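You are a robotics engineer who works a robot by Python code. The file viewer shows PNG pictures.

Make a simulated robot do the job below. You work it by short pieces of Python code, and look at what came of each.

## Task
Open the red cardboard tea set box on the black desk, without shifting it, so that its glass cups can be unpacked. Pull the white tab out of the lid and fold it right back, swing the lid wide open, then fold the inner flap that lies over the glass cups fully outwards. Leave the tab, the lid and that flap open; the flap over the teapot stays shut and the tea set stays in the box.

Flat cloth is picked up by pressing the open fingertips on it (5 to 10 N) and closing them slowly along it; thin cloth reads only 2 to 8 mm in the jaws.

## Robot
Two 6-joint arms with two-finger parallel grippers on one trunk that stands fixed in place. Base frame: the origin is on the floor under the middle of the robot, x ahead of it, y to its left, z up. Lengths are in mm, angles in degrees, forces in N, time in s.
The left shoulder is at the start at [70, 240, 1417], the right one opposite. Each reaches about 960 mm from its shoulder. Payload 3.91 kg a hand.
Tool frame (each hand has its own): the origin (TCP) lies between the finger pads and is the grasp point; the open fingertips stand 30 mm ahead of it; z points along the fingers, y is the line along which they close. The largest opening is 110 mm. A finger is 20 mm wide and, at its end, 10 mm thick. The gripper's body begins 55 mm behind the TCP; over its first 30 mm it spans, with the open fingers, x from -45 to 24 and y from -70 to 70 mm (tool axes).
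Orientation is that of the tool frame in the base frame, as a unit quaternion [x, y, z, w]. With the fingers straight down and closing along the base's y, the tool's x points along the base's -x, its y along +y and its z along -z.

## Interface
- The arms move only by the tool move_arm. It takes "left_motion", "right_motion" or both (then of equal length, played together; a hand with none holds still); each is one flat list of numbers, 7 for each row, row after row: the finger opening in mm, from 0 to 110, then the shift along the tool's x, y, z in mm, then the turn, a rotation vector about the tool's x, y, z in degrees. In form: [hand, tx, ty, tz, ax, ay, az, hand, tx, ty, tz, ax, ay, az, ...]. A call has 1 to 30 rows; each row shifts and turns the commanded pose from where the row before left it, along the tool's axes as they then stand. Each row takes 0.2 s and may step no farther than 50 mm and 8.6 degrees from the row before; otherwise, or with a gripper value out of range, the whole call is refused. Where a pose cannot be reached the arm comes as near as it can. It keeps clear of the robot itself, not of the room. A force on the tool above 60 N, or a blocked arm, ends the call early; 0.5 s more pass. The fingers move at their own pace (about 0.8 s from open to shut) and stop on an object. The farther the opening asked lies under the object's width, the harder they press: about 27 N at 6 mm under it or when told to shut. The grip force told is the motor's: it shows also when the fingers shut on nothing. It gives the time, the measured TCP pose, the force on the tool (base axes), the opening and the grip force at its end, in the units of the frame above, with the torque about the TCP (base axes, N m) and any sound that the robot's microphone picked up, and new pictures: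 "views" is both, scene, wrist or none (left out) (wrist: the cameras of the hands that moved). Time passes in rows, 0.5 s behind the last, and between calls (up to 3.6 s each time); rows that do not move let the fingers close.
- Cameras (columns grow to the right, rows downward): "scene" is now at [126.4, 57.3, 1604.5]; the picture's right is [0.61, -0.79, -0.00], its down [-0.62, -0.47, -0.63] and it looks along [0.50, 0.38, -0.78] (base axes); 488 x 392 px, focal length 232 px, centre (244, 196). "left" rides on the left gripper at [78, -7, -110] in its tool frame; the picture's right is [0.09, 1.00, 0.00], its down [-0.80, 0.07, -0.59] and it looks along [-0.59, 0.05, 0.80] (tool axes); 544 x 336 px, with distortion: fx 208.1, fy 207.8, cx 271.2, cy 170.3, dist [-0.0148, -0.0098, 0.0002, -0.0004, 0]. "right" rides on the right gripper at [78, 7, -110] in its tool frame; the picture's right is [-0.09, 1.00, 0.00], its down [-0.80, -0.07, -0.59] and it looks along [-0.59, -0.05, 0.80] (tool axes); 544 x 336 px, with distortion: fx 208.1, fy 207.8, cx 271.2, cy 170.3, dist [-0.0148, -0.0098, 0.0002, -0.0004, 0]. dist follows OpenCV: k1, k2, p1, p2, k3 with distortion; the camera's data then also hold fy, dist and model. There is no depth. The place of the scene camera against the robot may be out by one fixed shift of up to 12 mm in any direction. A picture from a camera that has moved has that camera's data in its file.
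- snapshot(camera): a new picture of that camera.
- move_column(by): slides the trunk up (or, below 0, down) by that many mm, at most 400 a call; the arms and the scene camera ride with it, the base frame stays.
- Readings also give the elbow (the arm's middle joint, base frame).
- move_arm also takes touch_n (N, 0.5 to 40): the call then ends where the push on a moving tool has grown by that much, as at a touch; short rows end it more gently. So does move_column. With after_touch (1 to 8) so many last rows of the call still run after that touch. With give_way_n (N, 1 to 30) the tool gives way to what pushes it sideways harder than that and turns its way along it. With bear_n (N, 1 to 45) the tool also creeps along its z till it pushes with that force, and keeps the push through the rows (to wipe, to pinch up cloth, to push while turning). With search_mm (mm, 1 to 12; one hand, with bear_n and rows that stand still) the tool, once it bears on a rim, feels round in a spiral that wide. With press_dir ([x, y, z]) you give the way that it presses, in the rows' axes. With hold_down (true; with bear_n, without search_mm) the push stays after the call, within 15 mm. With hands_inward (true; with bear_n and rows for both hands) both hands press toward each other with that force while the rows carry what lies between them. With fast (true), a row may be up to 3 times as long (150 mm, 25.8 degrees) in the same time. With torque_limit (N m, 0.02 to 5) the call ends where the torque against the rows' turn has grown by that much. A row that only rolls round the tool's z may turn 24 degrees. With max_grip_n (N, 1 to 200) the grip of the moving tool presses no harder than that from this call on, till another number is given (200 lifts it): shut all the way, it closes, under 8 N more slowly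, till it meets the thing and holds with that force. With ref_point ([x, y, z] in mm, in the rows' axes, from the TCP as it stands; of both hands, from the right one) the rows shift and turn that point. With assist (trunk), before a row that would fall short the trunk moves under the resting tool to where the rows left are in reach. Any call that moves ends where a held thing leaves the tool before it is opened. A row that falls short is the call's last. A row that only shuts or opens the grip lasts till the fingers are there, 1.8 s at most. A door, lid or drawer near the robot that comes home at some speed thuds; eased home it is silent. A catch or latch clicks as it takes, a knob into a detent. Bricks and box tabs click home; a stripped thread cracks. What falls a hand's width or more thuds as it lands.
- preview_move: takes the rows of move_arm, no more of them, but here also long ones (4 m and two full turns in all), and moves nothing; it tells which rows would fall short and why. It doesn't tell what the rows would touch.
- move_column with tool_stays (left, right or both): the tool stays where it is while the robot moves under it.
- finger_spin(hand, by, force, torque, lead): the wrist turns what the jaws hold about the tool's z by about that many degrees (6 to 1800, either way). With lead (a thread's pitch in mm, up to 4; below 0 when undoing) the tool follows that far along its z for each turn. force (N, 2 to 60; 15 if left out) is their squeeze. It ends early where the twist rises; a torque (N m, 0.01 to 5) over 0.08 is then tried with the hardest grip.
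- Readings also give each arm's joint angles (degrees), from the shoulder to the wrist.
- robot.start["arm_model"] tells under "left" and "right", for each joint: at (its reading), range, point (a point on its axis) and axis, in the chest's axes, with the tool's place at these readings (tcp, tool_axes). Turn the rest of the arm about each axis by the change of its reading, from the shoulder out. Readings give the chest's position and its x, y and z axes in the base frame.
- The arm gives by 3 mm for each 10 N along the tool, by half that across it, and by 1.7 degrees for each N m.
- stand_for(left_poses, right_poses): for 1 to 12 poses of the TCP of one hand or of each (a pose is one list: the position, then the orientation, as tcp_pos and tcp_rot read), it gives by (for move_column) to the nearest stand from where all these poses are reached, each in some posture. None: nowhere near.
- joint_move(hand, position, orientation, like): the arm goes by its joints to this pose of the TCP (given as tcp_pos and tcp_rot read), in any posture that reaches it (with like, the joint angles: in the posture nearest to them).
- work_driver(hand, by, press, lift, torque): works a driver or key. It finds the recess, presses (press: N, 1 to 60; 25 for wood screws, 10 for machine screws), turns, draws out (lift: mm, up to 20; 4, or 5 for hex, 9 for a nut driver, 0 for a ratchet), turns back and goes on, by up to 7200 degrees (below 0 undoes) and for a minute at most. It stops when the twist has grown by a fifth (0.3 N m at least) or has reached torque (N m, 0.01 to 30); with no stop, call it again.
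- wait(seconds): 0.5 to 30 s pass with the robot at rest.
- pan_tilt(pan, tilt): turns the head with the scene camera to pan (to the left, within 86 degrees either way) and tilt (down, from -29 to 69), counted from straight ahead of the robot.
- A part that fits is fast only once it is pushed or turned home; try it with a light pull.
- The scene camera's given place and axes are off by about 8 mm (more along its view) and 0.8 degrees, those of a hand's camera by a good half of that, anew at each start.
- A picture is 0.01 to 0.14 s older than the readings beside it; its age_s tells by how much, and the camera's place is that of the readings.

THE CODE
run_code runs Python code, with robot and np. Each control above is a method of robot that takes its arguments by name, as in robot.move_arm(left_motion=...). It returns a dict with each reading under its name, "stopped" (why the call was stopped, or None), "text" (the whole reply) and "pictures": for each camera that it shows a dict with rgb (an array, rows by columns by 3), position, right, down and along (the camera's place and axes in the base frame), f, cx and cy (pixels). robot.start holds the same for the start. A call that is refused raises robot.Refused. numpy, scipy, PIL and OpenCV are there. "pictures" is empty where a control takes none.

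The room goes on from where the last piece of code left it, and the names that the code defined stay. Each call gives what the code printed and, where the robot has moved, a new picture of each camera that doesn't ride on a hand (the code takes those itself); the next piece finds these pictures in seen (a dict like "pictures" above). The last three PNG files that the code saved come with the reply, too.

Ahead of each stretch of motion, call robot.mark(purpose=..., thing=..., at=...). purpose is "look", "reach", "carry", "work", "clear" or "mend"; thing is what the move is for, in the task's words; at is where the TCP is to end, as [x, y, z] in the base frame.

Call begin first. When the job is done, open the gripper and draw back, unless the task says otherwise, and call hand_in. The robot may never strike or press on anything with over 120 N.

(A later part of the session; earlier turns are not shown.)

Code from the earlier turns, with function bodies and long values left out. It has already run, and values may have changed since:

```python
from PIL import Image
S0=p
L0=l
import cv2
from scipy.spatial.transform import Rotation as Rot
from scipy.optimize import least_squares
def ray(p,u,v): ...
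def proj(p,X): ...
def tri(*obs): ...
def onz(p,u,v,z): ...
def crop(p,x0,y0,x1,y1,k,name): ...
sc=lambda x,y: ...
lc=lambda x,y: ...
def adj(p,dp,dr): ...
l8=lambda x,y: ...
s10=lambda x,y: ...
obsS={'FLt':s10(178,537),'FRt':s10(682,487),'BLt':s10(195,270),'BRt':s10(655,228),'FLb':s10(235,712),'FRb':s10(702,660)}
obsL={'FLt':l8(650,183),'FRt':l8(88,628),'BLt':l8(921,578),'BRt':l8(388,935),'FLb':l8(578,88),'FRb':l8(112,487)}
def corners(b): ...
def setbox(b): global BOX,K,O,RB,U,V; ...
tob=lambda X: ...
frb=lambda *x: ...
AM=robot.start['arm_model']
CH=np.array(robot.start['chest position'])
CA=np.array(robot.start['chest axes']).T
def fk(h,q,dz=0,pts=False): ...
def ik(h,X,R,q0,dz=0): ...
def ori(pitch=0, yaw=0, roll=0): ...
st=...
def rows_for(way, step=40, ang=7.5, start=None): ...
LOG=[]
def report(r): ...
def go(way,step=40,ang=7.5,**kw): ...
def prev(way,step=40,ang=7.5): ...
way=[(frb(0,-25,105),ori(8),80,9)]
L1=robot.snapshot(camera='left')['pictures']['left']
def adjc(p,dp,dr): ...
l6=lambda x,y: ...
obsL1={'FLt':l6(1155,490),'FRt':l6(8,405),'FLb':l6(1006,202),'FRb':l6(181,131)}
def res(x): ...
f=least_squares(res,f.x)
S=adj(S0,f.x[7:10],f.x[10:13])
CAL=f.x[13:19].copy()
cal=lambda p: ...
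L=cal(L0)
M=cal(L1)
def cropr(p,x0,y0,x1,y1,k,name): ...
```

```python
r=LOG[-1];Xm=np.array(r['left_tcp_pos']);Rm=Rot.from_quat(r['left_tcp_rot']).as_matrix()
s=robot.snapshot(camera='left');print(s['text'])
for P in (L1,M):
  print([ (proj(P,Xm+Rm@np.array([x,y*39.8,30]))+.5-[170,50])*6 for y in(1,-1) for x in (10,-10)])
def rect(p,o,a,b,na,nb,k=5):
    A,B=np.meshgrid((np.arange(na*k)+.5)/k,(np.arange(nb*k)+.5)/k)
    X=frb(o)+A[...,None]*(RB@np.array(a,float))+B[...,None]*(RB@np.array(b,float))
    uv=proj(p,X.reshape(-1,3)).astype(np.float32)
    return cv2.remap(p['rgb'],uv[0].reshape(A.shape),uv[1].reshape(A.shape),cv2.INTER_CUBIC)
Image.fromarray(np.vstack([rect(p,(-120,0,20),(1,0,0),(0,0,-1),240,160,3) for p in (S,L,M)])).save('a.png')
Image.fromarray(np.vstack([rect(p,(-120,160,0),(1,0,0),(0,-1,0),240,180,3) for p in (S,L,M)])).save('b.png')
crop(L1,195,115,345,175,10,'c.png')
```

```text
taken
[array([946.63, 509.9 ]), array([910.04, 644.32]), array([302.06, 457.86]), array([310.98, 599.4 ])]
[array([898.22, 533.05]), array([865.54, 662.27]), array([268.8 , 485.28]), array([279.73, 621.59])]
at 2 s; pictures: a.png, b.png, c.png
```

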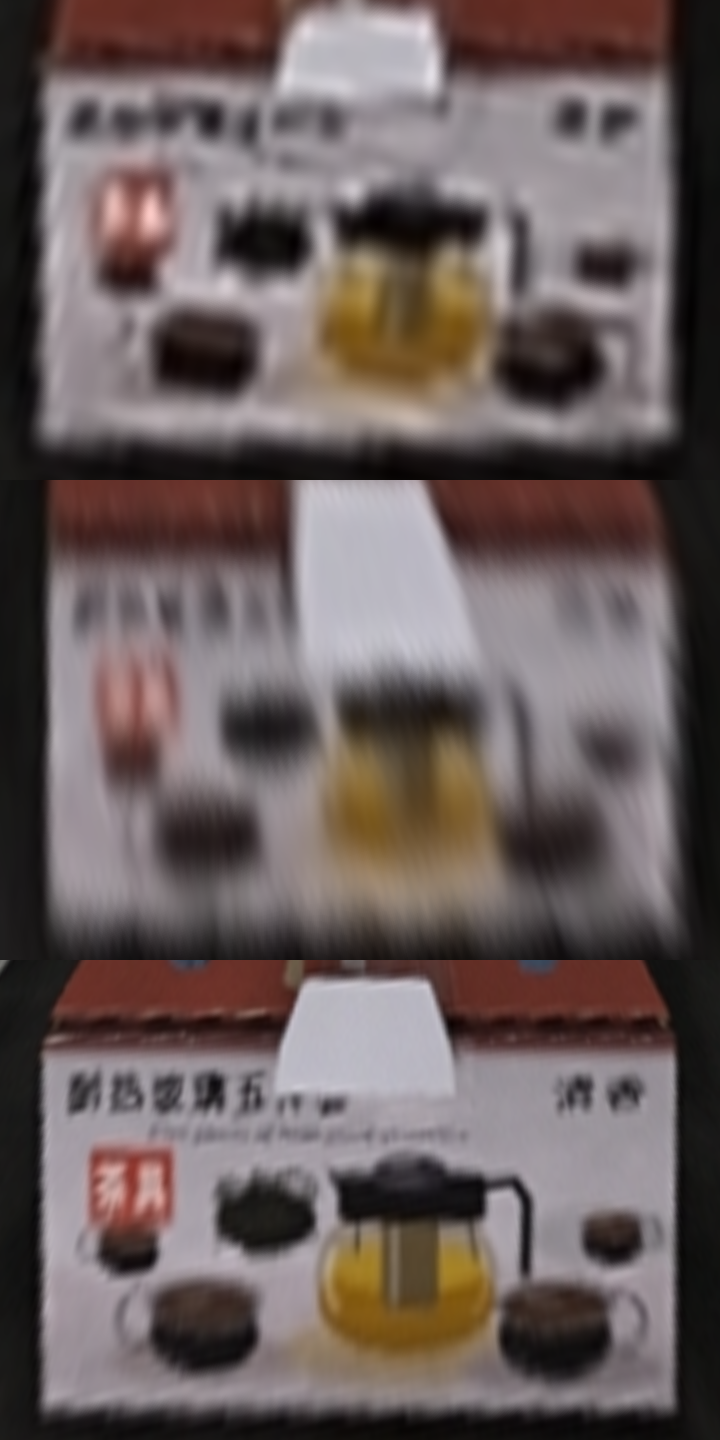

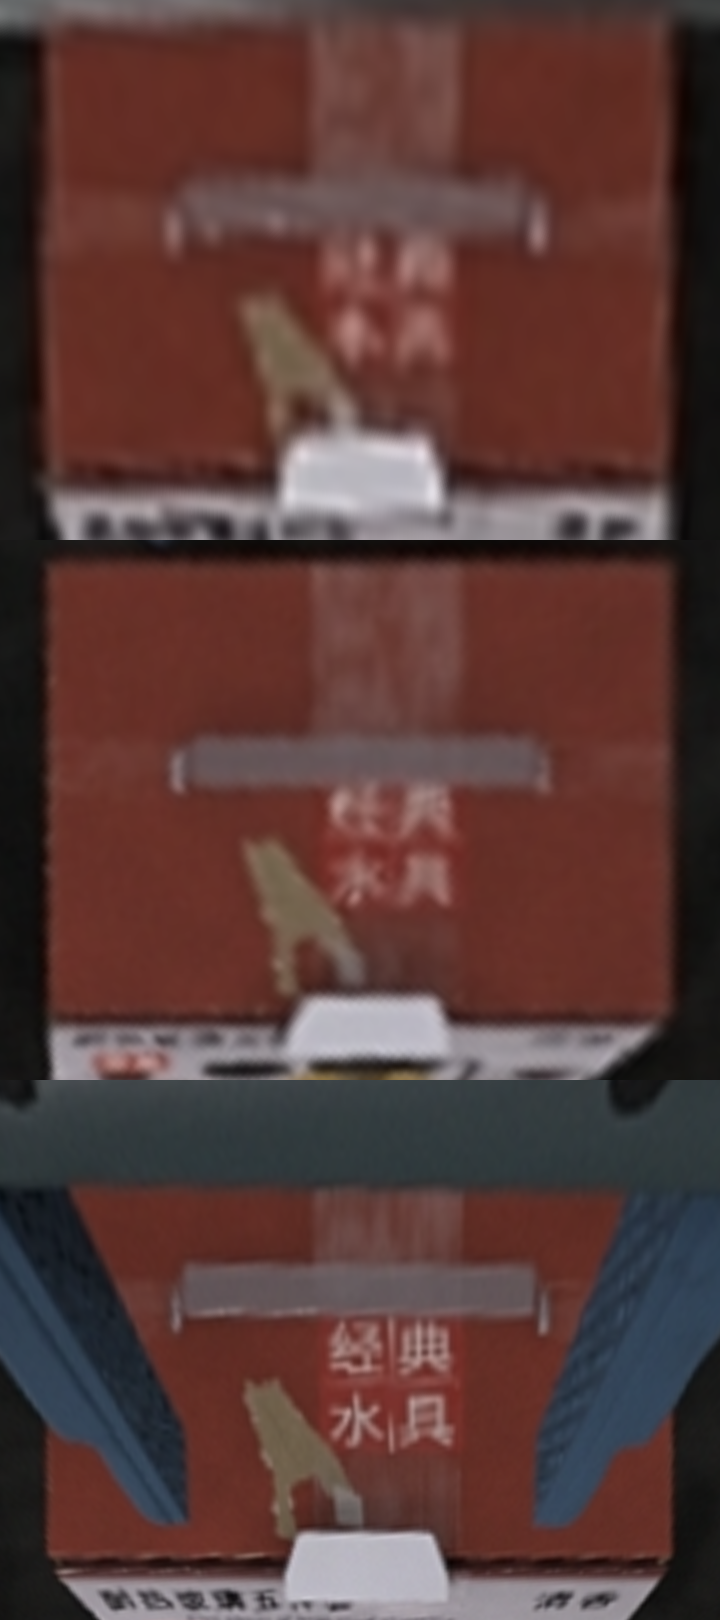

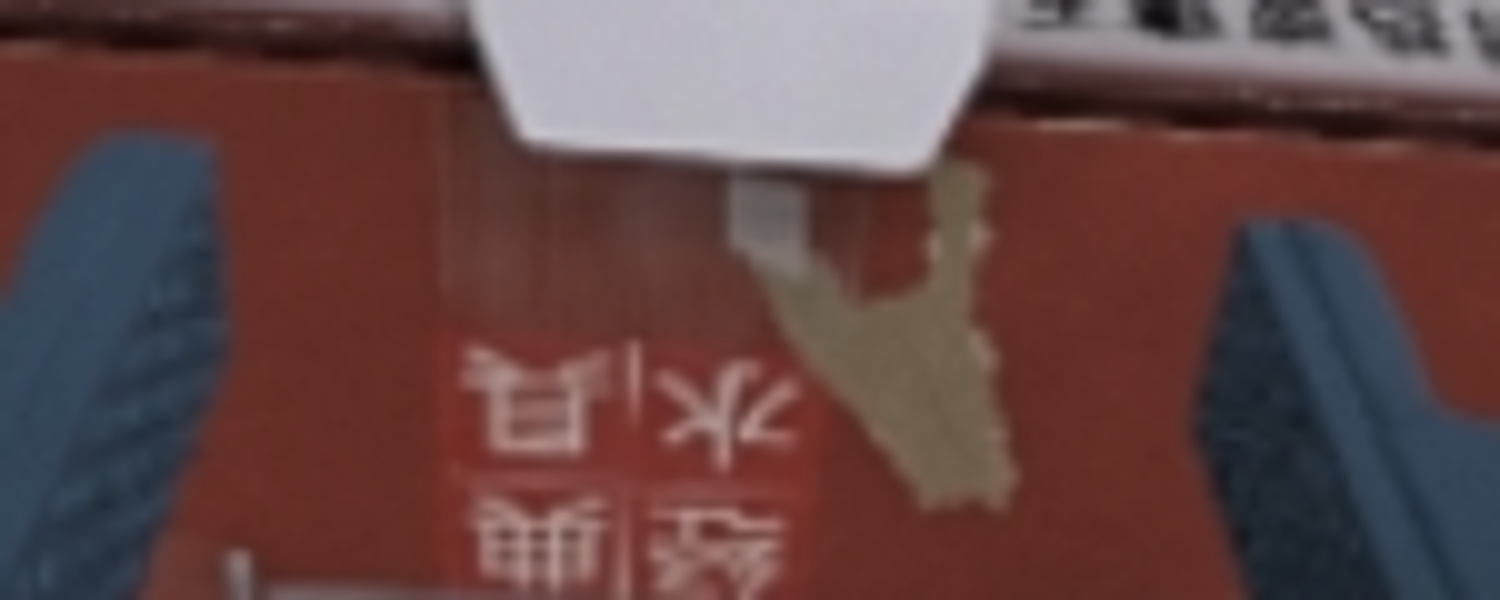

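```python
def sync():
    r=LOG[-1];st['X']=np.array(r['left_tcp_pos'],float);st['R']=Rot.from_quat(r['left_tcp_rot']).as_matrix()
def at(pb,R,tp=(10,0,30)): return frb(pb)-R@np.array(tp,float)
PIC={}
def snap(n):
    p=robot.snapshot(camera='left')['pictures']['left'];r=LOG[-1]
    p['X']=np.array(r['left_tcp_pos']);p['R']=Rot.from_quat(r['left_tcp_rot']).as_matrix();p['w']=r['left_gripper_width'];PIC[n]=p;return p
L1.update(X=Xm,R=Rm,w=79.6);L0.update(X=np.array(robot.start['left_tcp_pos']),R=Rot.from_quat(robot.start['left_tcp_rot']).as_matrix(),w=109.9)
sync()
R=ori(12);way=[(at((1,15,16),R),R,0,6)]
robot.mark(purpose='reach',thing='white tab',at=list(way[-1][0]))
r=go(way)
L2=snap('L2')
cropr(L2,0,0,544,336,2,'a.png')
crop(L2,110,50,430,190,5,'b.png')
```

```text
stopped None t 5.0 
 tcp [ 0.19 18.82 50.38] tip [ 0.44 24.99 21.02] z [ 0.01  0.21 -0.98] y [-1.    0.   -0.01] 
 F [-0.35  0.21 -0.2 ] T [-0.01  0.02 -0.01] w 0.0 g 19.3 q [10.4, 38.6, 0.0, 79.2, 30.7, -82.1, 38.6]
  > left joints allow a turn about the tool's z of: [210.0, -130.0]
 rows 6 err [-0.81  0.27  2.95] [-0.4  -0.22 -0.27]
at 5 s; pictures: scene, a.png, b.png
```

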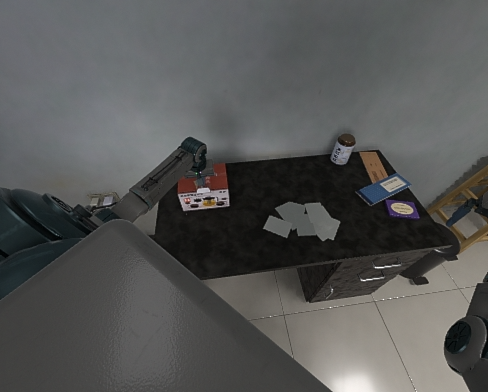

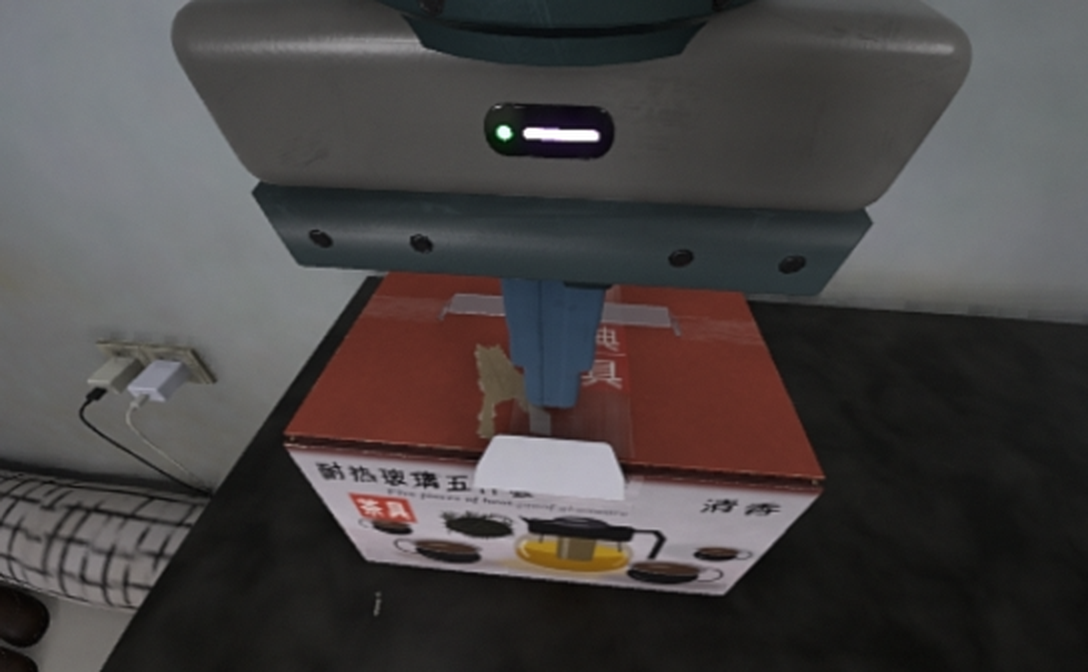

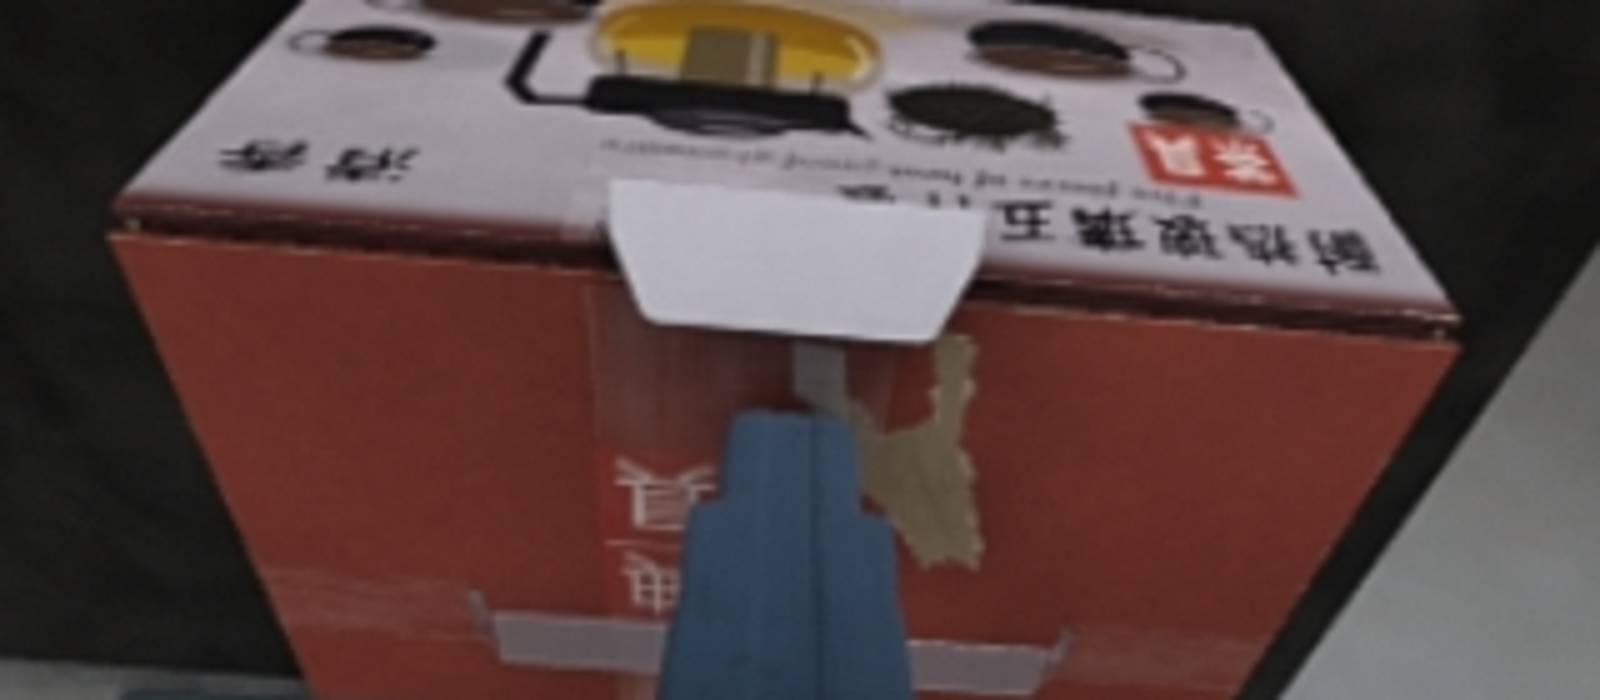

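```python
for p in (L0,L1,L2):
    print(p['R'].T@(p['position']-p['X']),p['R'].T@p['along']*100,p['R'].T@p['right']*100)
l5=lambda x,y:(110+x/5-.5,50+y/5-.5)
def match(pa,pb,c,a,b,hs=13,sr=7,k=4,blur=0):
    c=np.array(c,float);a=np.array(a,float);b=np.array(b,float)
    T=rect(pa,c-hs*a-hs*b,a,b,2*hs,2*hs,k).astype(np.float32);I=rect(pb,c-(hs+sr)*(a+b),a,b,2*(hs+sr),2*(hs+sr),k).astype(np.float32)
    if blur: T=cv2.GaussianBlur(T,(0,0),blur)
    m=cv2.matchTemplate(I,T,cv2.TM_CCOEFF_NORMED);_,v,_,l=cv2.minMaxLoc(m)
    d=np.array(l)/k-sr
    return proj(pb,frb(c+d[0]*a+d[1]*b)),v,d
N=cal(L2);feats=[]
for c,pl,views in [((-75,0,-55),'f',(0,2)),((-52,0,-100),'f',(0,2)),((-32,0,-63),'f',(0,2)),((15,0,-75),'f',(0,2)),((65,0,-100),'f',(0,2)),((84,0,-70),'f',(0,2)),((80,0,-24),'f',(0,2)),((-80,0,-24),'f',(0,2)),((-50,0,-24),'f',(0,2)),((50,0,-58),'f',(0,2)),((-32,56,0),'t',(0,2)),((-30,24,0),'t',(0,2)),((0,50,0),'t',(0,)),((26,46,0),'t',(0,2))]:
    b=(0,0,-1) if pl=='f' else (0,-1,0)
    o={1:proj(M,frb(c))}
    for i in views:
        uv,v,d=match(M,[L,M,N][i],c,(1,0,0),b,hs=13 if pl=='f' else 10,blur=3 if i==0 else 0);print(c,i,round(v,2),d,end=' | ')
        if v>.75:o[i]=uv
    print();feats.append((np.array(c,float),pl,o))
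obsL2={'FLt':l5(1463,345),'FRt':l5(106,235),'FLb':l5(1251,28),'FRb':((1088-723)/2-.5,(672-595)/2-.5)}
def res2(x):
    c=corners(x[:7]);Sx=adj(S0,x[7:10],x[10:13]);P=[adjc(p,x[13:16],x[16:19]) for p in (L0,L1,L2)];r=[]
    th=np.radians(x[3]);Rb=Rot.from_euler('z',th).as_matrix();o=x[:3]
    for k in obsS: r+=list((proj(Sx,c[k])-obsS[k])/0.6)+list((proj(P[0],c[k])-obsL[k])/0.6)
    for k in obsL1: r+=list((proj(P[1],c[k])-obsL1[k])/0.7)+list((proj(P[2],c[k])-obsL2[k])/1)
    for j,(c0,pl,ob) in enumerate(feats):
        X=x[19+3*j:22+3*j];r.append(X[1]/1.5 if pl=='f' else X[2]/1.)
        for i in ob: r+=list((proj(P[i],o+Rb@X)-ob[i])/0.25)
    for P_,t,uv in [(P[1],(9,39.8,30),l6(897,522)),(P[1],(9,-39.8,30),l6(280,475)),(P[2],(9,0,30),l5(810,413)),(P[0],(9,55,30),l8(818,662))]:
        p0=[q for q,z in zip((L0,L1,L2),P) if z is P_][0]
        Xt=p0['position']-p0['R']@CAMT
        r+=list((proj(P_,Xt+p0['R']@np.array(t))-uv)/1.)
    return np.r_[r,x[7:10]/7,x[10:13]/0.5,x[13:16]/3,x[16:19]/0.35]
CAMT=L0['R'].T@(L0['position']-L0['X'])
f2=least_squares(res2,np.r_[f.x,np.concatenate([q[0] for q in feats])],loss='soft_l1')
print(f2.x[:19],np.sqrt(np.diag(np.linalg.inv(f2.jac.T@f2.jac)))[:19],f2.x[19:].reshape(-1,3),f2.fun)
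```

```text
[  76.33   -5.69 -110.73] [-59.22   5.34  80.4 ] [ 8.7  99.62 -0.21]
[  76.94   -7.93 -110.81] [-59.28   5.06  80.37] [ 8.69 99.62  0.13]
[  77.7    -8.67 -109.46] [-59.33   5.33  80.32] [ 8.79 99.62 -0.11]
(-75, 0, -55) 0 0.69 [ 1.75 -3.  ] | (-75, 0, -55) 2 0.97 [-0.75 -1.5 ] | 
(-52, 0, -100) 0 0.85 [-0.25 -7.  ] | (-52, 0, -100) 2 0.97 [-0.75 -1.5 ] | 
(-32, 0, -63) 0 0.91 [ 1.   -3.25] | (-32, 0, -63) 2 0.98 [-0.5 -1.5] | 
(15, 0, -75) 0 0.91 [-0.5  -0.75] | (15, 0, -75) 2 0.99 [-0.25 -1.25] | 
(65, 0, -100) 0 0.83 [-2.5 -7. ] | (65, 0, -100) 2 0.97 [ 0.25 -1.5 ] | 
(84, 0, -70) 0 0.93 [-1. -3.] | (84, 0, -70) 2 0.99 [-0.25 -1.75] | 
(80, 0, -24) 0 0.63 [-0.75 -0.75] | (80, 0, -24) 2 0.97 [ 0.   -1.75] | 
(-80, 0, -24) 0 0.78 [ 1.5 -1. ] | (-80, 0, -24) 2 0.95 [-0.75 -1.5 ] | 
(-50, 0, -24) 0 0.76 [ 1.5 -0.5] | (-50, 0, -24) 2 0.95 [-0.5 -1.5] | 
(50, 0, -58) 0 0.86 [-0.75 -0.75] | (50, 0, -58) 2 0.99 [-0.25 -1.75] | 
(-32, 56, 0) 0 0.98 [ 0.25 -0.5 ] | (-32, 56, 0) 2 0.95 [-1.   -1.75] | 
(-30, 24, 0) 0 0.98 [ 0.25 -1.  ] | (-30, 24, 0) 2 0.98 [-0.75 -1.25] | 
(0, 50, 0) 0 0.87 [ 0.5 -1. ] | 
(26, 46, 0) 0 0.92 [0.25 0.  ] | (26, 46, 0) 2 0.8 [ 0.25 -1.75] | 
[524.21 560.79 871.86 -44.12 205.97 152.29 125.93   8.41  -0.36  -2.81  -0.44  -0.24   0.06  -1.1   -1.47  -8.73  -0.62   0.69  -0.32] [0.74 0.84 1.31 0.33 1.15 1.98 1.63 8.06 5.99 6.54 0.38 0.43 0.39 0.9  0.65 1.14 0.08 0.1  0.27] [[-73.39  -0.9  -52.12]
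 [-51.34   0.44 -98.62]
 [-31.27  -0.8  -60.03]
 [ 14.86  -0.11 -73.59]
 [ 64.66   0.13 -98.21]
 [ 83.04  -0.09 -68.56]
 [ 78.62  -0.89 -22.3 ]
 [-78.51  -1.02 -22.07]
 [-48.96  -1.26 -21.64]
 [ 49.29  -0.23 -56.62]
 [-31.99  55.39   0.02]
 [-30.02  23.84  -0.4 ]
 [ -0.03  49.72  -0.42]
 [ 25.68  45.13   0.45]] [ 0.53 -0.51 -0.53  0.19  0.53 -1.01  0.37  1.52 -0.5   0.69 -0.65  1.86 -0.68  0.46  0.64 -0.7   1.08  0.06  0.32  0.6  -0.71  0.15  1.96 -1.49
  1.16 -0.56  0.25 -0.86 -0.92 -0.35 -0.87 -1.64  0.2   0.34  0.14  0.1   0.62  0.64  0.32  0.   -0.6   1.1   0.42 -0.66 -0.25  0.29  1.23  0.23
 -0.59 -0.85 -0.81  0.08 -0.53  0.55  0.44  0.12 -0.95 -0.72 -0.09 -0.08  0.32 -0.22 -0.01  0.96 -0.04 -0.02  0.09 -0.87  0.01 -1.32 -0.41  0.77
  0.24 -0.06 -0.32  0.22  0.4  -0.4   0.05 -0.11 -0.59 -0.58  0.48  0.38 -0.27 -0.68  1.25  0.43 -0.15 -0.21 -0.71 -0.17 -0.84  0.66  0.42  0.09
 -0.32 -0.58 -0.17 -0.15  0.09  0.21  0.03  0.84  0.08 -0.32  0.02  1.11  0.85 -0.14 -0.17 -0.67 -0.47 -0.4   0.8   0.66 -0.5  -0.6  -0.52 -0.13
 -0.42 -0.14  0.44 -0.22 -0.88  0.45 -0.36  0.76  0.18  0.23  0.28 -0.77  1.41  0.1   2.43 -0.98 -1.73 -0.1   1.64  1.    1.2  -0.05 -0.4  -0.88
 -0.49  0.13 -0.37 -0.49 -2.91 -1.77  1.98 -0.93]
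at 5 s; pictures: none, as the robot has not moved
```

```python
CAMT=np.array([78,-7,-110.])
sync()
R=st['R'];X=st['X']
way=[(X-K*6,R,0,2),(X-K*24,R,0,20),(X-K*22,R,0,1)]
robot.mark(purpose='reach',thing='white tab',at=list(X-K*13))
r=go(way,touch_n=1.5,after_touch=1)
L3=snap('L3')
cropr(L3,110,20,430,190,4,'b.png')
print(r['text'])
```

```text
stopped None t 7.2 
 tcp [ 1.25 18.74 43.88] tip [ 1.5  24.91 14.52] z [ 0.01  0.21 -0.98] y [-1.    0.   -0.01] 
 F [ 0.78 -0.07 -0.3 ] T [ 0.01 -0.02 -0.02] w 0.0 g 19.7 q [10.4, 38.2, 0.0, 78.6, 30.3, -81.6, 38.4]
  > left joints allow a turn about the tool's z of: [210.0, -130.0]
  > a touch in row 6; it went on from row 23
 rows 23 err [ 1.06 -0.07 15.5 ] [0. 0. 0.]
t: 7.2
left_tcp_pos: [536.2, 577.8, 907.6]
left_tcp_rot: [-0.38, 0.919, 0.036, 0.097]
left_wrist_force: [0.5, -0.6, -0.3]
left_wrist_torque: [-0.01, -0.02, -0.02]
left_gripper_width: 0.0
left_grasp_force: 19.7
left_joint angles: [10.4, 38.2, 0.0, 78.6, 30.3, -81.6, 38.4]
left_elbow: [147.9, 490.2, 1100.4]
right_tcp_pos: [725.4, -239.4, 1103.0]
right_tcp_rot: [0.0, 1.0, -0.001, -0.001]
right_wrist_force: [0.5, -0.7, 0.3]
right_wrist_torque: [0.01, -0.03, -0.01]
right_gripper_width: 109.9
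right_grasp_force: 0.0
right_joint angles: [47.8, 0.0, 0.0, 67.9, -0.1, -115.6, -0.1]
right_elbow: [387.8, -240.0, 1156.0]
left joints allow a turn about the tool's z of: [210.0, -130.0]
a touch in row 6; it went on from row 23
trunk travel left (down, up): [-912.0, 28.0]
chest position: [4.5, 2.4, 1415.9]
chest axes: [[1.0, 0.0, -0.0033], [0.0, 1.0, -0.0012], [0.0033, 0.0012, 1.0]]
head pan, tilt: [37.5, 51.0]
at 7 s; pictures: scene, b.png
```

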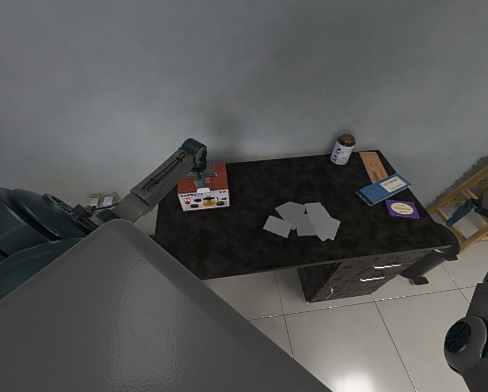

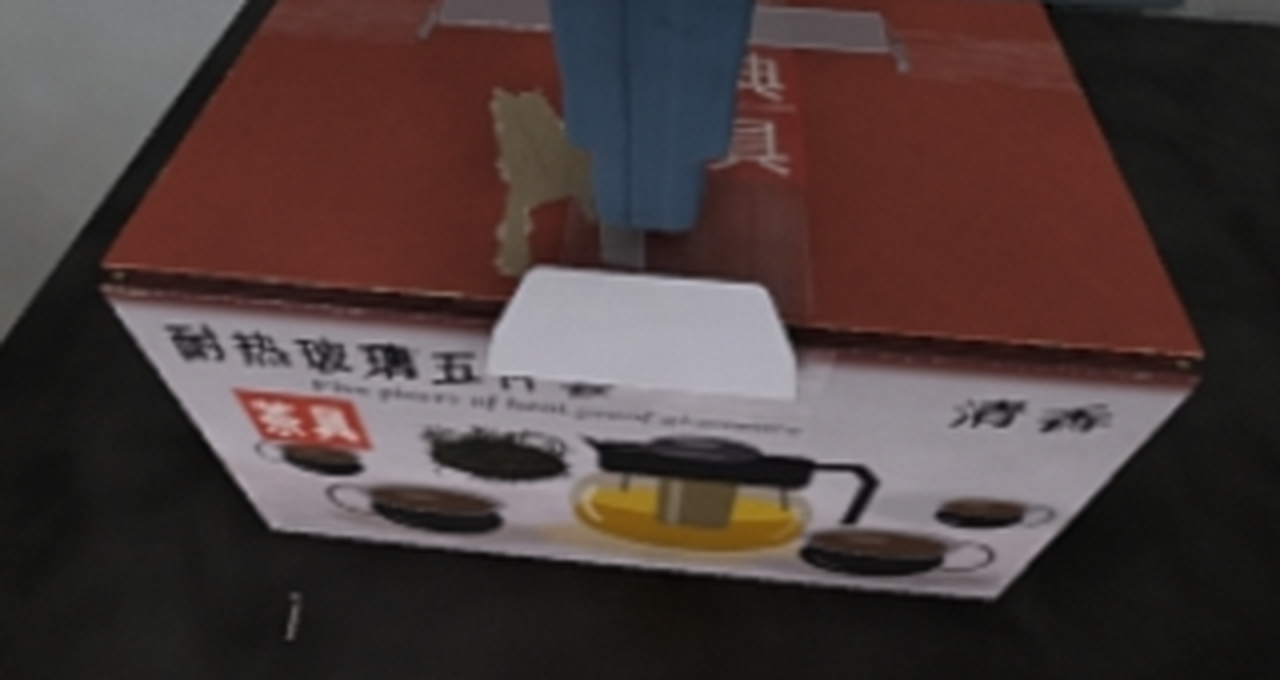

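```python
CR=np.mean([p['R'].T@np.c_[p['right'],p['down'],p['along']] for p in (L0,L1,L2,L3)],0);CR=Rot.from_matrix(CR).as_matrix()
def fix(p):
    q=dict(p);C=p['R']@CR;q.update(position=p['X']+p['R']@CAMT,right=C[:,0],down=C[:,1],along=C[:,2]);return q
print(L3['R'].T@(L3['position']-L3['X']))
PS=[fix(p) for p in (L0,L1,L2)]
def res3(x,touch=None):
    c=corners(x[:7]);Sx=adj(S0,x[7:10],x[10:13]);P=[adjc(p,x[13:16],x[16:19]) for p in PS];r=[]
    th=np.radians(x[3]);Rb=Rot.from_euler('z',th).as_matrix();o=x[:3]
    for k in obsS: r+=list((proj(Sx,c[k])-obsS[k])/0.6)+list((proj(P[0],c[k])-obsL[k])/0.6)
    for k in obsL1: r+=list((proj(P[1],c[k])-obsL1[k])/0.7)+list((proj(P[2],c[k])-obsL2[k])/1)
    for j,(c0,pl,ob) in enumerate(feats):
        X=x[19+3*j:22+3*j];r.append(X[1]/1.5 if pl=='f' else X[2]/1.)
        for i in ob: r+=list((proj(P[i],o+Rb@X)-ob[i])/(0.25 if i else .5))
    for P_,t,uv in [(P[1],(9,39.8,30),l6(897,522)),(P[1],(9,-39.8,30),l6(280,475)),(P[2],(9,0,30),l5(810,413)),(P[0],(9,55,30),l8(818,662))]:
        r+=list((proj(P_,P_['X']+P_['R']@np.array(t))-uv)/1.)
    if touch: r.append((x[2]-touch)/1)
    return np.r_[r,x[7:10]/7,x[10:13]/0.5,x[13:16]/[3,3,5],x[16:19]/0.35]
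for t in (None,874.3):
    f3=least_squares(res3,f2.x,loss='soft_l1',args=(t,));print(f3.x[:19],f3.cost,f3.fun[-21:])
S=adj(S0,f3.x[7:10],f3.x[10:13]);CAL=f3.x[13:19].copy();cal=lambda p:adjc(fix(p),CAL[:3],CAL[3:]);L,M,N,P3=[cal(p) for p in (L0,L1,L2,L3)]
setbox(f3.x[:7])
for n,a,b,c,d in [('tabLF',(369,532),(395,338),(746,385),(988,212)),('tabRF',(503,520),(243,457),(432,362),(610,181)),('tabRB',(495,477),(288,497),(466,478),(648,321)),('tabLB',(378,485),(413,400),(707,494),(935,342)),('hL',(287,365),(655,505),(828,770),(1052,648)),('hR',(565,335),(368,718),(308,740),(493,613)),('hLb',(287,365),(683,540),(815,818),(1035,694)),('hRb',(565,335),(392,750),(316,792),(504,662))]:
    X,e=tri((M,*l6(*c)),(L,*l8(*b)),(N,*l5(*d)));print(n,tob(X),np.array(e),(proj(S,X)+.5-[160,140])*10,a,tob(tri((M,*l6(*c)),(N,*l5(*d)))[0]))
sync();print('corner',tob(st['X']+st['R']@[10,0,30]))
print('tip px on lid',tob(onz(P3,*l5(810,413),O[2])),tob(onz(P3,*l5(810,413),O[2]+2)))
Image.fromarray(np.vstack([rect(p,(-120,0,20),(1,0,0),(0,0,-1),240,70,6) for p in (S,M,P3)])).save('a.png')
```

```text
[  77.46   -7.89 -110.24]
[520.46 556.84 881.52 -43.79 205.28 152.75 124.89   6.49  -1.34  -0.42  -0.39  -0.41   0.17  -2.19   1.55 -18.71  -0.81   0.75  -0.68] 48.50362669938053 [-0.85  0.54  0.19  7.8  -0.9   1.    0.16  0.32  1.1   0.93 -0.19 -0.06 -0.78 -0.81  0.33 -0.73  0.52 -3.74 -2.3   2.16 -1.95]
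[520.77 557.92 879.17 -43.91 206.21 153.08 125.28   5.94  -1.59  -0.26  -0.39  -0.36   0.13  -2.14   1.   -17.37  -0.79   0.8   -0.55] 53.627602132707516 [ 0.6   0.55  7.1  -0.39  0.7   0.6   0.51  1.44  4.87  0.85 -0.23 -0.04 -0.78 -0.73  0.26 -0.71  0.33 -3.47 -2.26  2.3  -1.57]
tabLF [-25.93  -9.3   -7.48] [0.68 1.14 0.9 ] [375.63 543.35] (369, 532) [-24.53 -14.79   1.61]
tabRF [ 29.58 -10.57  -5.25] [0.48 0.75 0.56] [511.68 527.56] (503, 520) [ 30.47  -6.12 -13.72]
tabRB [22.7   2.18 10.49] [0.73 1.29 0.68] [488.89 480.82] (495, 477) [22.54  4.37  6.75]
tabLB [-20.37   5.14   5.12] [0.3  0.03 0.29] [384.   495.23] (378, 485) [-18.02  -4.78  19.57]
hL [-56.41  75.03   5.86] [0.77 0.71 0.48] [294.18 379.47] (287, 365) [-53.49  65.71  13.74]
hR [56.43 79.39  2.18] [1.23 1.55 1.29] [560.01 351.57] (565, 335) [54.35 69.54 10.97]
hLb [-56.57  89.6    6.9 ] [0.46 0.25 0.36] [293.37 353.34] (287, 365) [-54.35  82.38  12.61]
hRb [55.69 91.98  5.67] [0.61 0.55 0.62] [555.54 325.42] (565, 335) [54.33 85.76 10.71]
corner [-2.51 21.4  -2.98]
tip px on lid [-1.74 19.6   0.  ] [-1.65 18.    2.  ]
at 7 s; pictures: a.png
```

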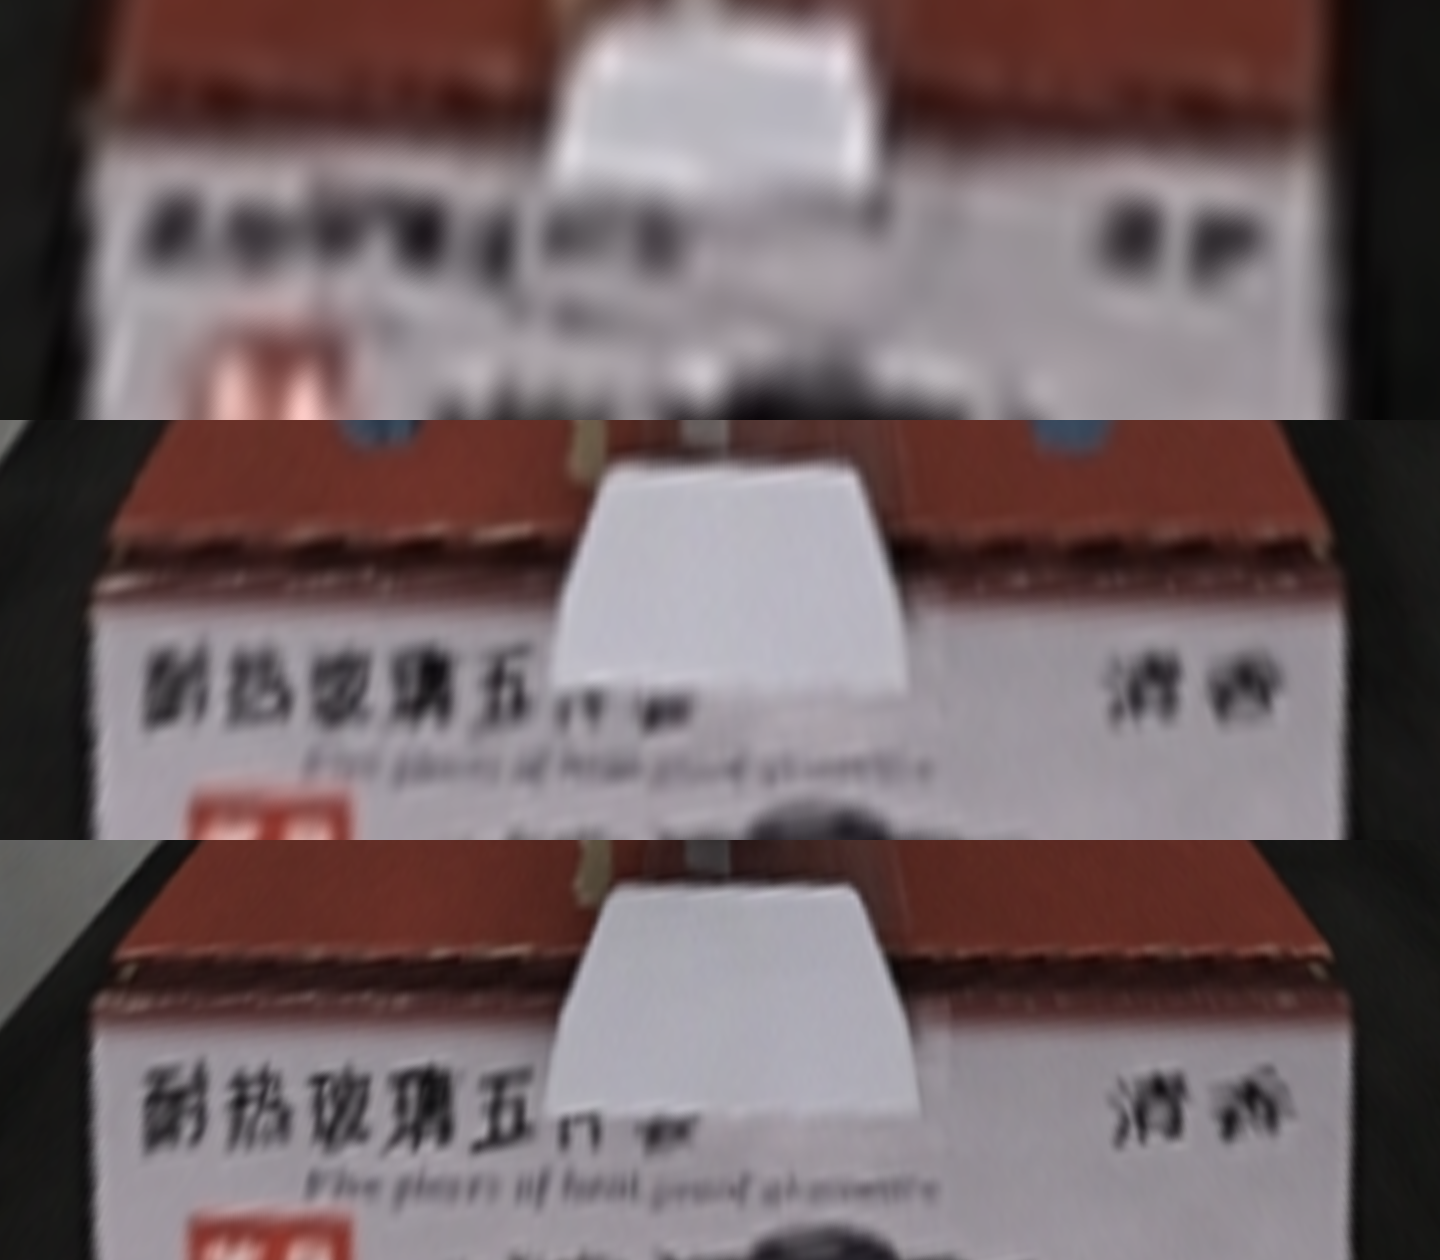

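```python
def fix(p):
    q=dict(p);C=Rot.from_matrix((p['R']@CR+np.c_[p['right'],p['down'],p['along']])/2).as_matrix();q.update(position=(p['X']+p['R']@CAMT+p['position'])/2,right=C[:,0],down=C[:,1],along=C[:,2]);return q
PS0=[fix(p) for p in (L0,L1,L2)]
def res4(x,touch):
    global PS
    n=x[-18:].reshape(3,6);PS=[]
    for p,e in zip(PS0,n):
        q=adj(p,e[:3],e[3:]);Rr=Rot.from_rotvec(np.radians(e[3:])).as_matrix();C=np.c_[q['right'],q['down'],q['along']];q['R']=C@CR.T;q['X']=q['position']-q['R']@CAMT;PS.append(q)
    return np.r_[res3(x[:-18],touch),(n/[.7,.7,.7,.12,.12,.12]).ravel()]
for t in (None,874.3):
    f4=least_squares(res4,np.r_[f2.x,np.zeros(18)],args=(t,));print(f4.x[:19],f4.cost,f4.x[-18:])
S=adj(S0,f4.x[7:10],f4.x[10:13]);CAL=f4.x[13:19].copy();L,M,N,P3=[cal(p) for p in (L0,L1,L2,L3)]
setbox(f4.x[:7])
print('corner',tob(st['X']+st['R']@[10,0,30]))
print('tip px on lid',tob(onz(P3,*l5(810,413),O[2])),tob(onz(P3,*l5(810,413),O[2]+2)))
```

```text
[522.42 563.3  873.43 -44.76 205.8  151.39 126.04   6.69   1.19  -3.16  -0.28  -0.18  -0.11   0.77   0.69  -8.9   -0.48   0.54   0.27] 26.569540125238802 [-0.19  0.28 -0.12  0.08  0.09  0.02 -0.16 -0.15  0.91  0.05 -0.06  0.02  0.28 -0.14 -0.76  0.02 -0.04 -0.03]
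[522.2  563.03 874.09 -44.77 205.52 151.26 125.9    6.79   1.35  -3.26  -0.27  -0.18  -0.11   0.8    0.78  -9.27  -0.48   0.52   0.27] 26.66052949801773 [-0.17  0.25 -0.15  0.08  0.09  0.01 -0.17 -0.12  0.94  0.05 -0.06  0.02  0.27 -0.14 -0.65  0.02 -0.04 -0.03]
corner [-0.25 16.72  2.09]
tip px on lid [-1.83 19.42  0.  ] [-1.73 17.84  2.  ]
at 7 s; pictures: none, as the robot has not moved
```

```python
_go=go
def go(way,step=40,ang=7.5,**kw):
    r=_go(way,step,ang,**kw);sync();print(' corner',tob(st['X']+st['R']@[10,0,30]));return r
way=[]
for v,z,p,n in [(8,2.4,13,2),(0,2.8,17,4),(-6,2.4,24,3),(-12,-0.5,32,4)]:
    R=ori(p);way.append((at((1,v,z),R),R,0,n))
prev(way)
robot.mark(purpose='work',thing='white tab',at=list(way[-1][0]))
r=go(way,touch_n=3.5)
L4=snap('L4')
cropr(L4,90,10,450,230,4,'b.png')
crop(robot.snapshot(camera='scene')['pictures']['scene'],160,140,260,230,10,'a.png')
```

```text
13 every row is in reach
stopped None t 10.4 
 tcp [ -0.27 -19.75  30.51] tip [-0.55 -3.8   5.1 ] z [-0.01  0.53 -0.85] y [-1.   -0.01  0.01] 
 F [0.07 0.07 0.2 ] T [ 0.01 -0.   -0.02] w 0.0 g 20.3 q [-2.5, 35.2, 0.0, 93.6, 10.1, -69.3, 52.2]
  > left joints allow a turn about the tool's z of: [220.0, -120.0]
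 rows 13 err [-1.27 -0.34  0.27] [0.31 0.13 0.52]
 corner [ -0.5  -12.27  -0.22]
at 10 s; pictures: scene, b.png, a.png
```

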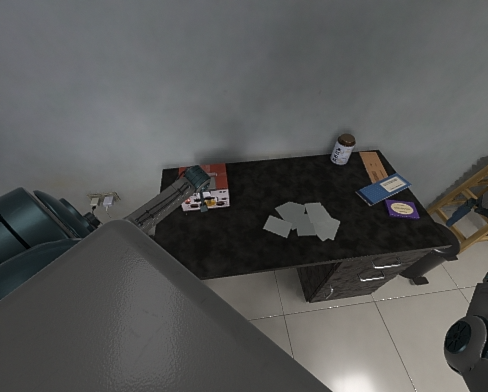

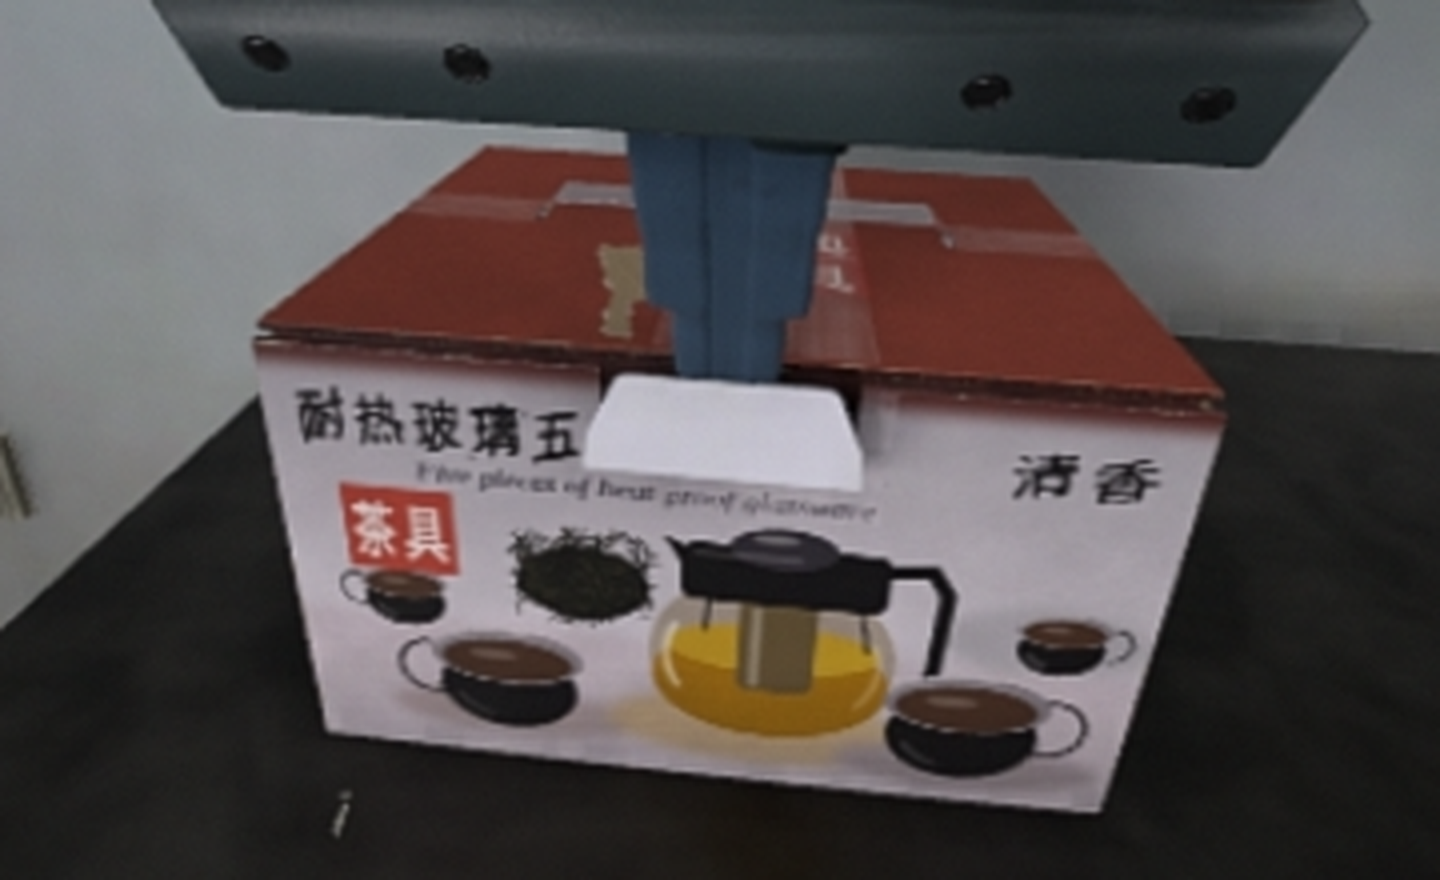

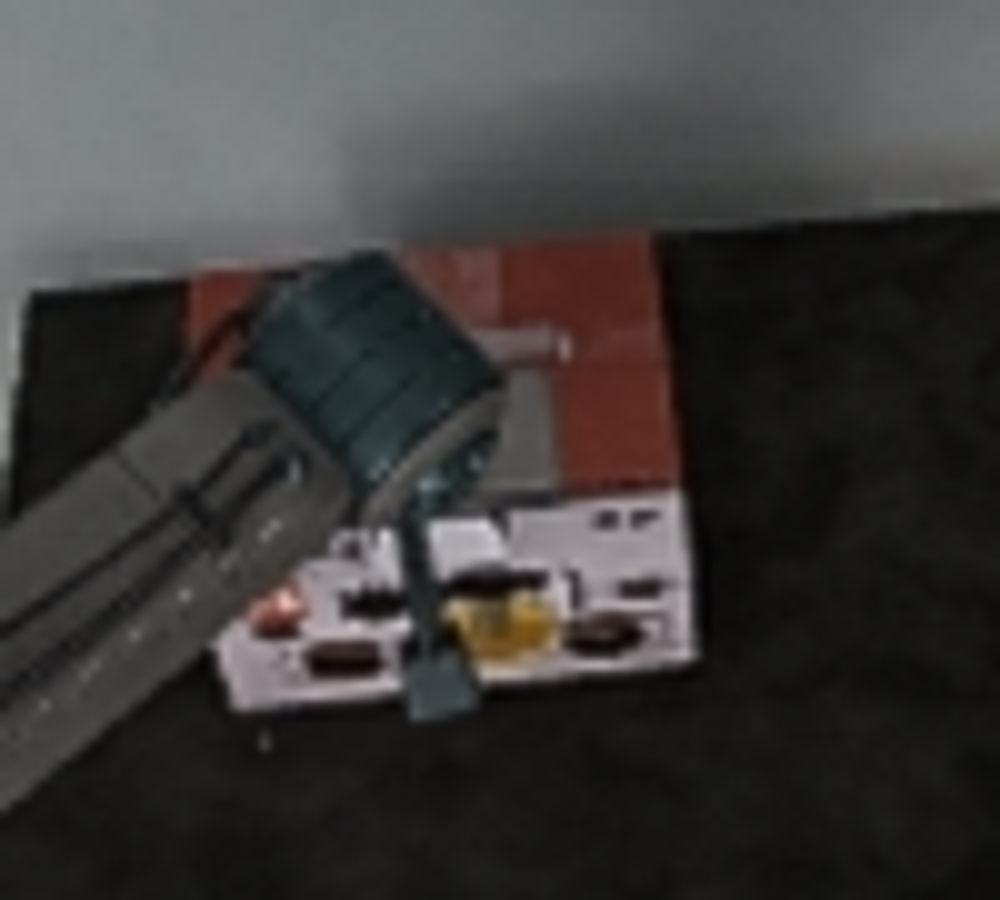

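```python
P4=cal(L4)
r4=lambda x,y:(450-x/4-.5,230-y/4-.5)
def bywidth(p,a,b,W):
    o,d1=ray(p,*a);_,d2=ray(p,*b);o=tob(o);d1=RB.T@d1;d2=RB.T@d2
    d1/=np.hypot(d1[1],d1[2]);d2/=np.hypot(d2[1],d2[2]);s=W/abs(d1[0]-d2[0]);return o+s*d1,o+s*d2
def onv(p,a,v=0):
    o,d=ray(p,*a);o=tob(o);d=RB.T@d;return o+d*(v-o[1])/d[1]
print('cam',tob(P4['position']))
for W in (54,55,56):
    print('knee',W,bywidth(P4,r4(583,467),r4(864,490),W),'before',bywidth(N,l5(988,212),l5(610,181),W))
for W in (41,42,43):
    print('tip',W,bywidth(P4,r4(620,375),r4(838,390),W),'before',bywidth(N,l5(935,342),l5(648,321),W))
print(tob(tri((P4,*r4(864,490)),(S,*s10(508,560)))[0]),tob(tri((P4,*r4(838,390)),(S,*s10(493,518)))[0]))
for n,a in dict(lidL=(257,323),lidR=(1223,394),wallL=(252,340),wallR=(1227,413),botL=(326,732),botR=(1101,812),notchL=(601,366),notchR=(861,385)).items(): print(n,onv(P4,r4(*a)))
for n,a,b in [('lidL',(257,323),l5(1463,345)),('lidR',(1223,394),l5(106,235)),('wallL',(252,340),l5(1460,322)),('wallR',(1227,413),l5(112,208)),('hL',(553,202),l5(1052,648)),('hR',(938,225),l5(493,613)),('hLb',(565,181),l5(1035,694)),('hRb',(928,204),l5(504,662))]:
    X,e=tri((P4,*r4(*a)),(N,*b));print(n,tob(X),e)
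for n,a,b in [('BL',(487,146),obsL['BLt']),('BR',(1031,178),obsL['BRt']),('hL',(553,202),l8(655,505)),('hR',(938,225),l8(368,718)),('hLb',(565,181),l8(683,540)),('hRb',(928,204),l8(392,750))]:
    X,e=tri((P4,*r4(*a)),(L,*b));print(n,tob(X),e)
cropr(L4,200,155,330,195,12,'a.png')
```

```text
cam [   8.28 -152.71   86.45]
knee 54 (array([-25.28, -20.8 , -13.66]), array([ 28.72, -20.7 , -13.53])) before (array([-25.33, -12.06,  -2.92]), array([ 28.67, -11.84,  -2.8 ]))
knee 55 (array([-25.9 , -18.36, -15.52]), array([ 29.1 , -18.26, -15.38])) before (array([-25.89, -10.71,  -5.53]), array([ 29.11, -10.48,  -5.41]))
knee 56 (array([-26.52, -15.92, -17.37]), array([ 29.48, -15.81, -17.23])) before (array([-26.44,  -9.36,  -8.14]), array([29.56, -9.13, -8.02]))
tip 41 (array([-18.67, -16.91,   5.12]), array([ 22.33, -16.74,   5.4 ])) before (array([-18.95,   0.9 ,  11.32]), array([22.05,  1.13, 11.48]))
tip 42 (array([-19.33, -13.6 ,   3.13]), array([ 22.67, -13.43,   3.42])) before (array([-19.52,   2.99,   8.23]), array([22.48,  3.23,  8.39]))
tip 43 (array([-19.98, -10.29,   1.15]), array([ 23.02, -10.11,   1.45])) before (array([-20.1 ,   5.08,   5.14]), array([22.9 ,  5.33,  5.3 ]))
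[ 28.12 -22.84 -11.67] [ 23.37 -10.17   1.3 ]
lidL [-102.38    0.      0.78]
lidR [100.7   0.    1.1]
wallL [-104.29    0.     -3.57]
wallR [102.58   0.    -3.21]
botL [-104.76    0.   -125.2 ]
botR [ 102.21    0.   -123.55]
notchL [-26.1    0.    -3.18]
notchR [28.67  0.   -2.97]
lidL [-102.93    0.7     0.4 ] [0.04173881170379507, 0.041738811703741545]
lidR [101.47   0.65   0.84] [0.3707278388502747, 0.3707278388503867]
wallL [-103.     -1.35   -2.82] [0.2692122281162532, 0.2692122281163852]
wallR [101.25  -2.11  -1.98] [0.02685805604251302, 0.02685805604249307]
hL [-55.59  72.24   7.7 ] [0.24762236481006808, 0.24762236481009914]
hR [54.56 72.16  8.1 ] [0.024286256244497345, 0.02428625624452112]
hLb [-54.85  83.96  10.56] [0.3794113533848998, 0.3794113533850712]
hRb [53.64 85.08  9.99] [0.13878014515576367, 0.1387801451557492]
BL [-103.07  148.93    1.89] [0.23000611625528739, 0.2300061162550204]
BR [103.73 151.51   1.43] [1.485866253152464, 1.485866253152621]
hL [-55.13  73.32   7.72] [1.007411050174434, 1.007411050174482]
hR [54.92 75.84  6.73] [0.4286453454649864, 0.4286453454648269]
hLb [-55.41  87.03   9.85] [0.6521000290043918, 0.652100029004313]
hRb [54.72 88.96  8.83] [0.49001148647923415, 0.49001148647905207]
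at 10 s; pictures: a.png
```

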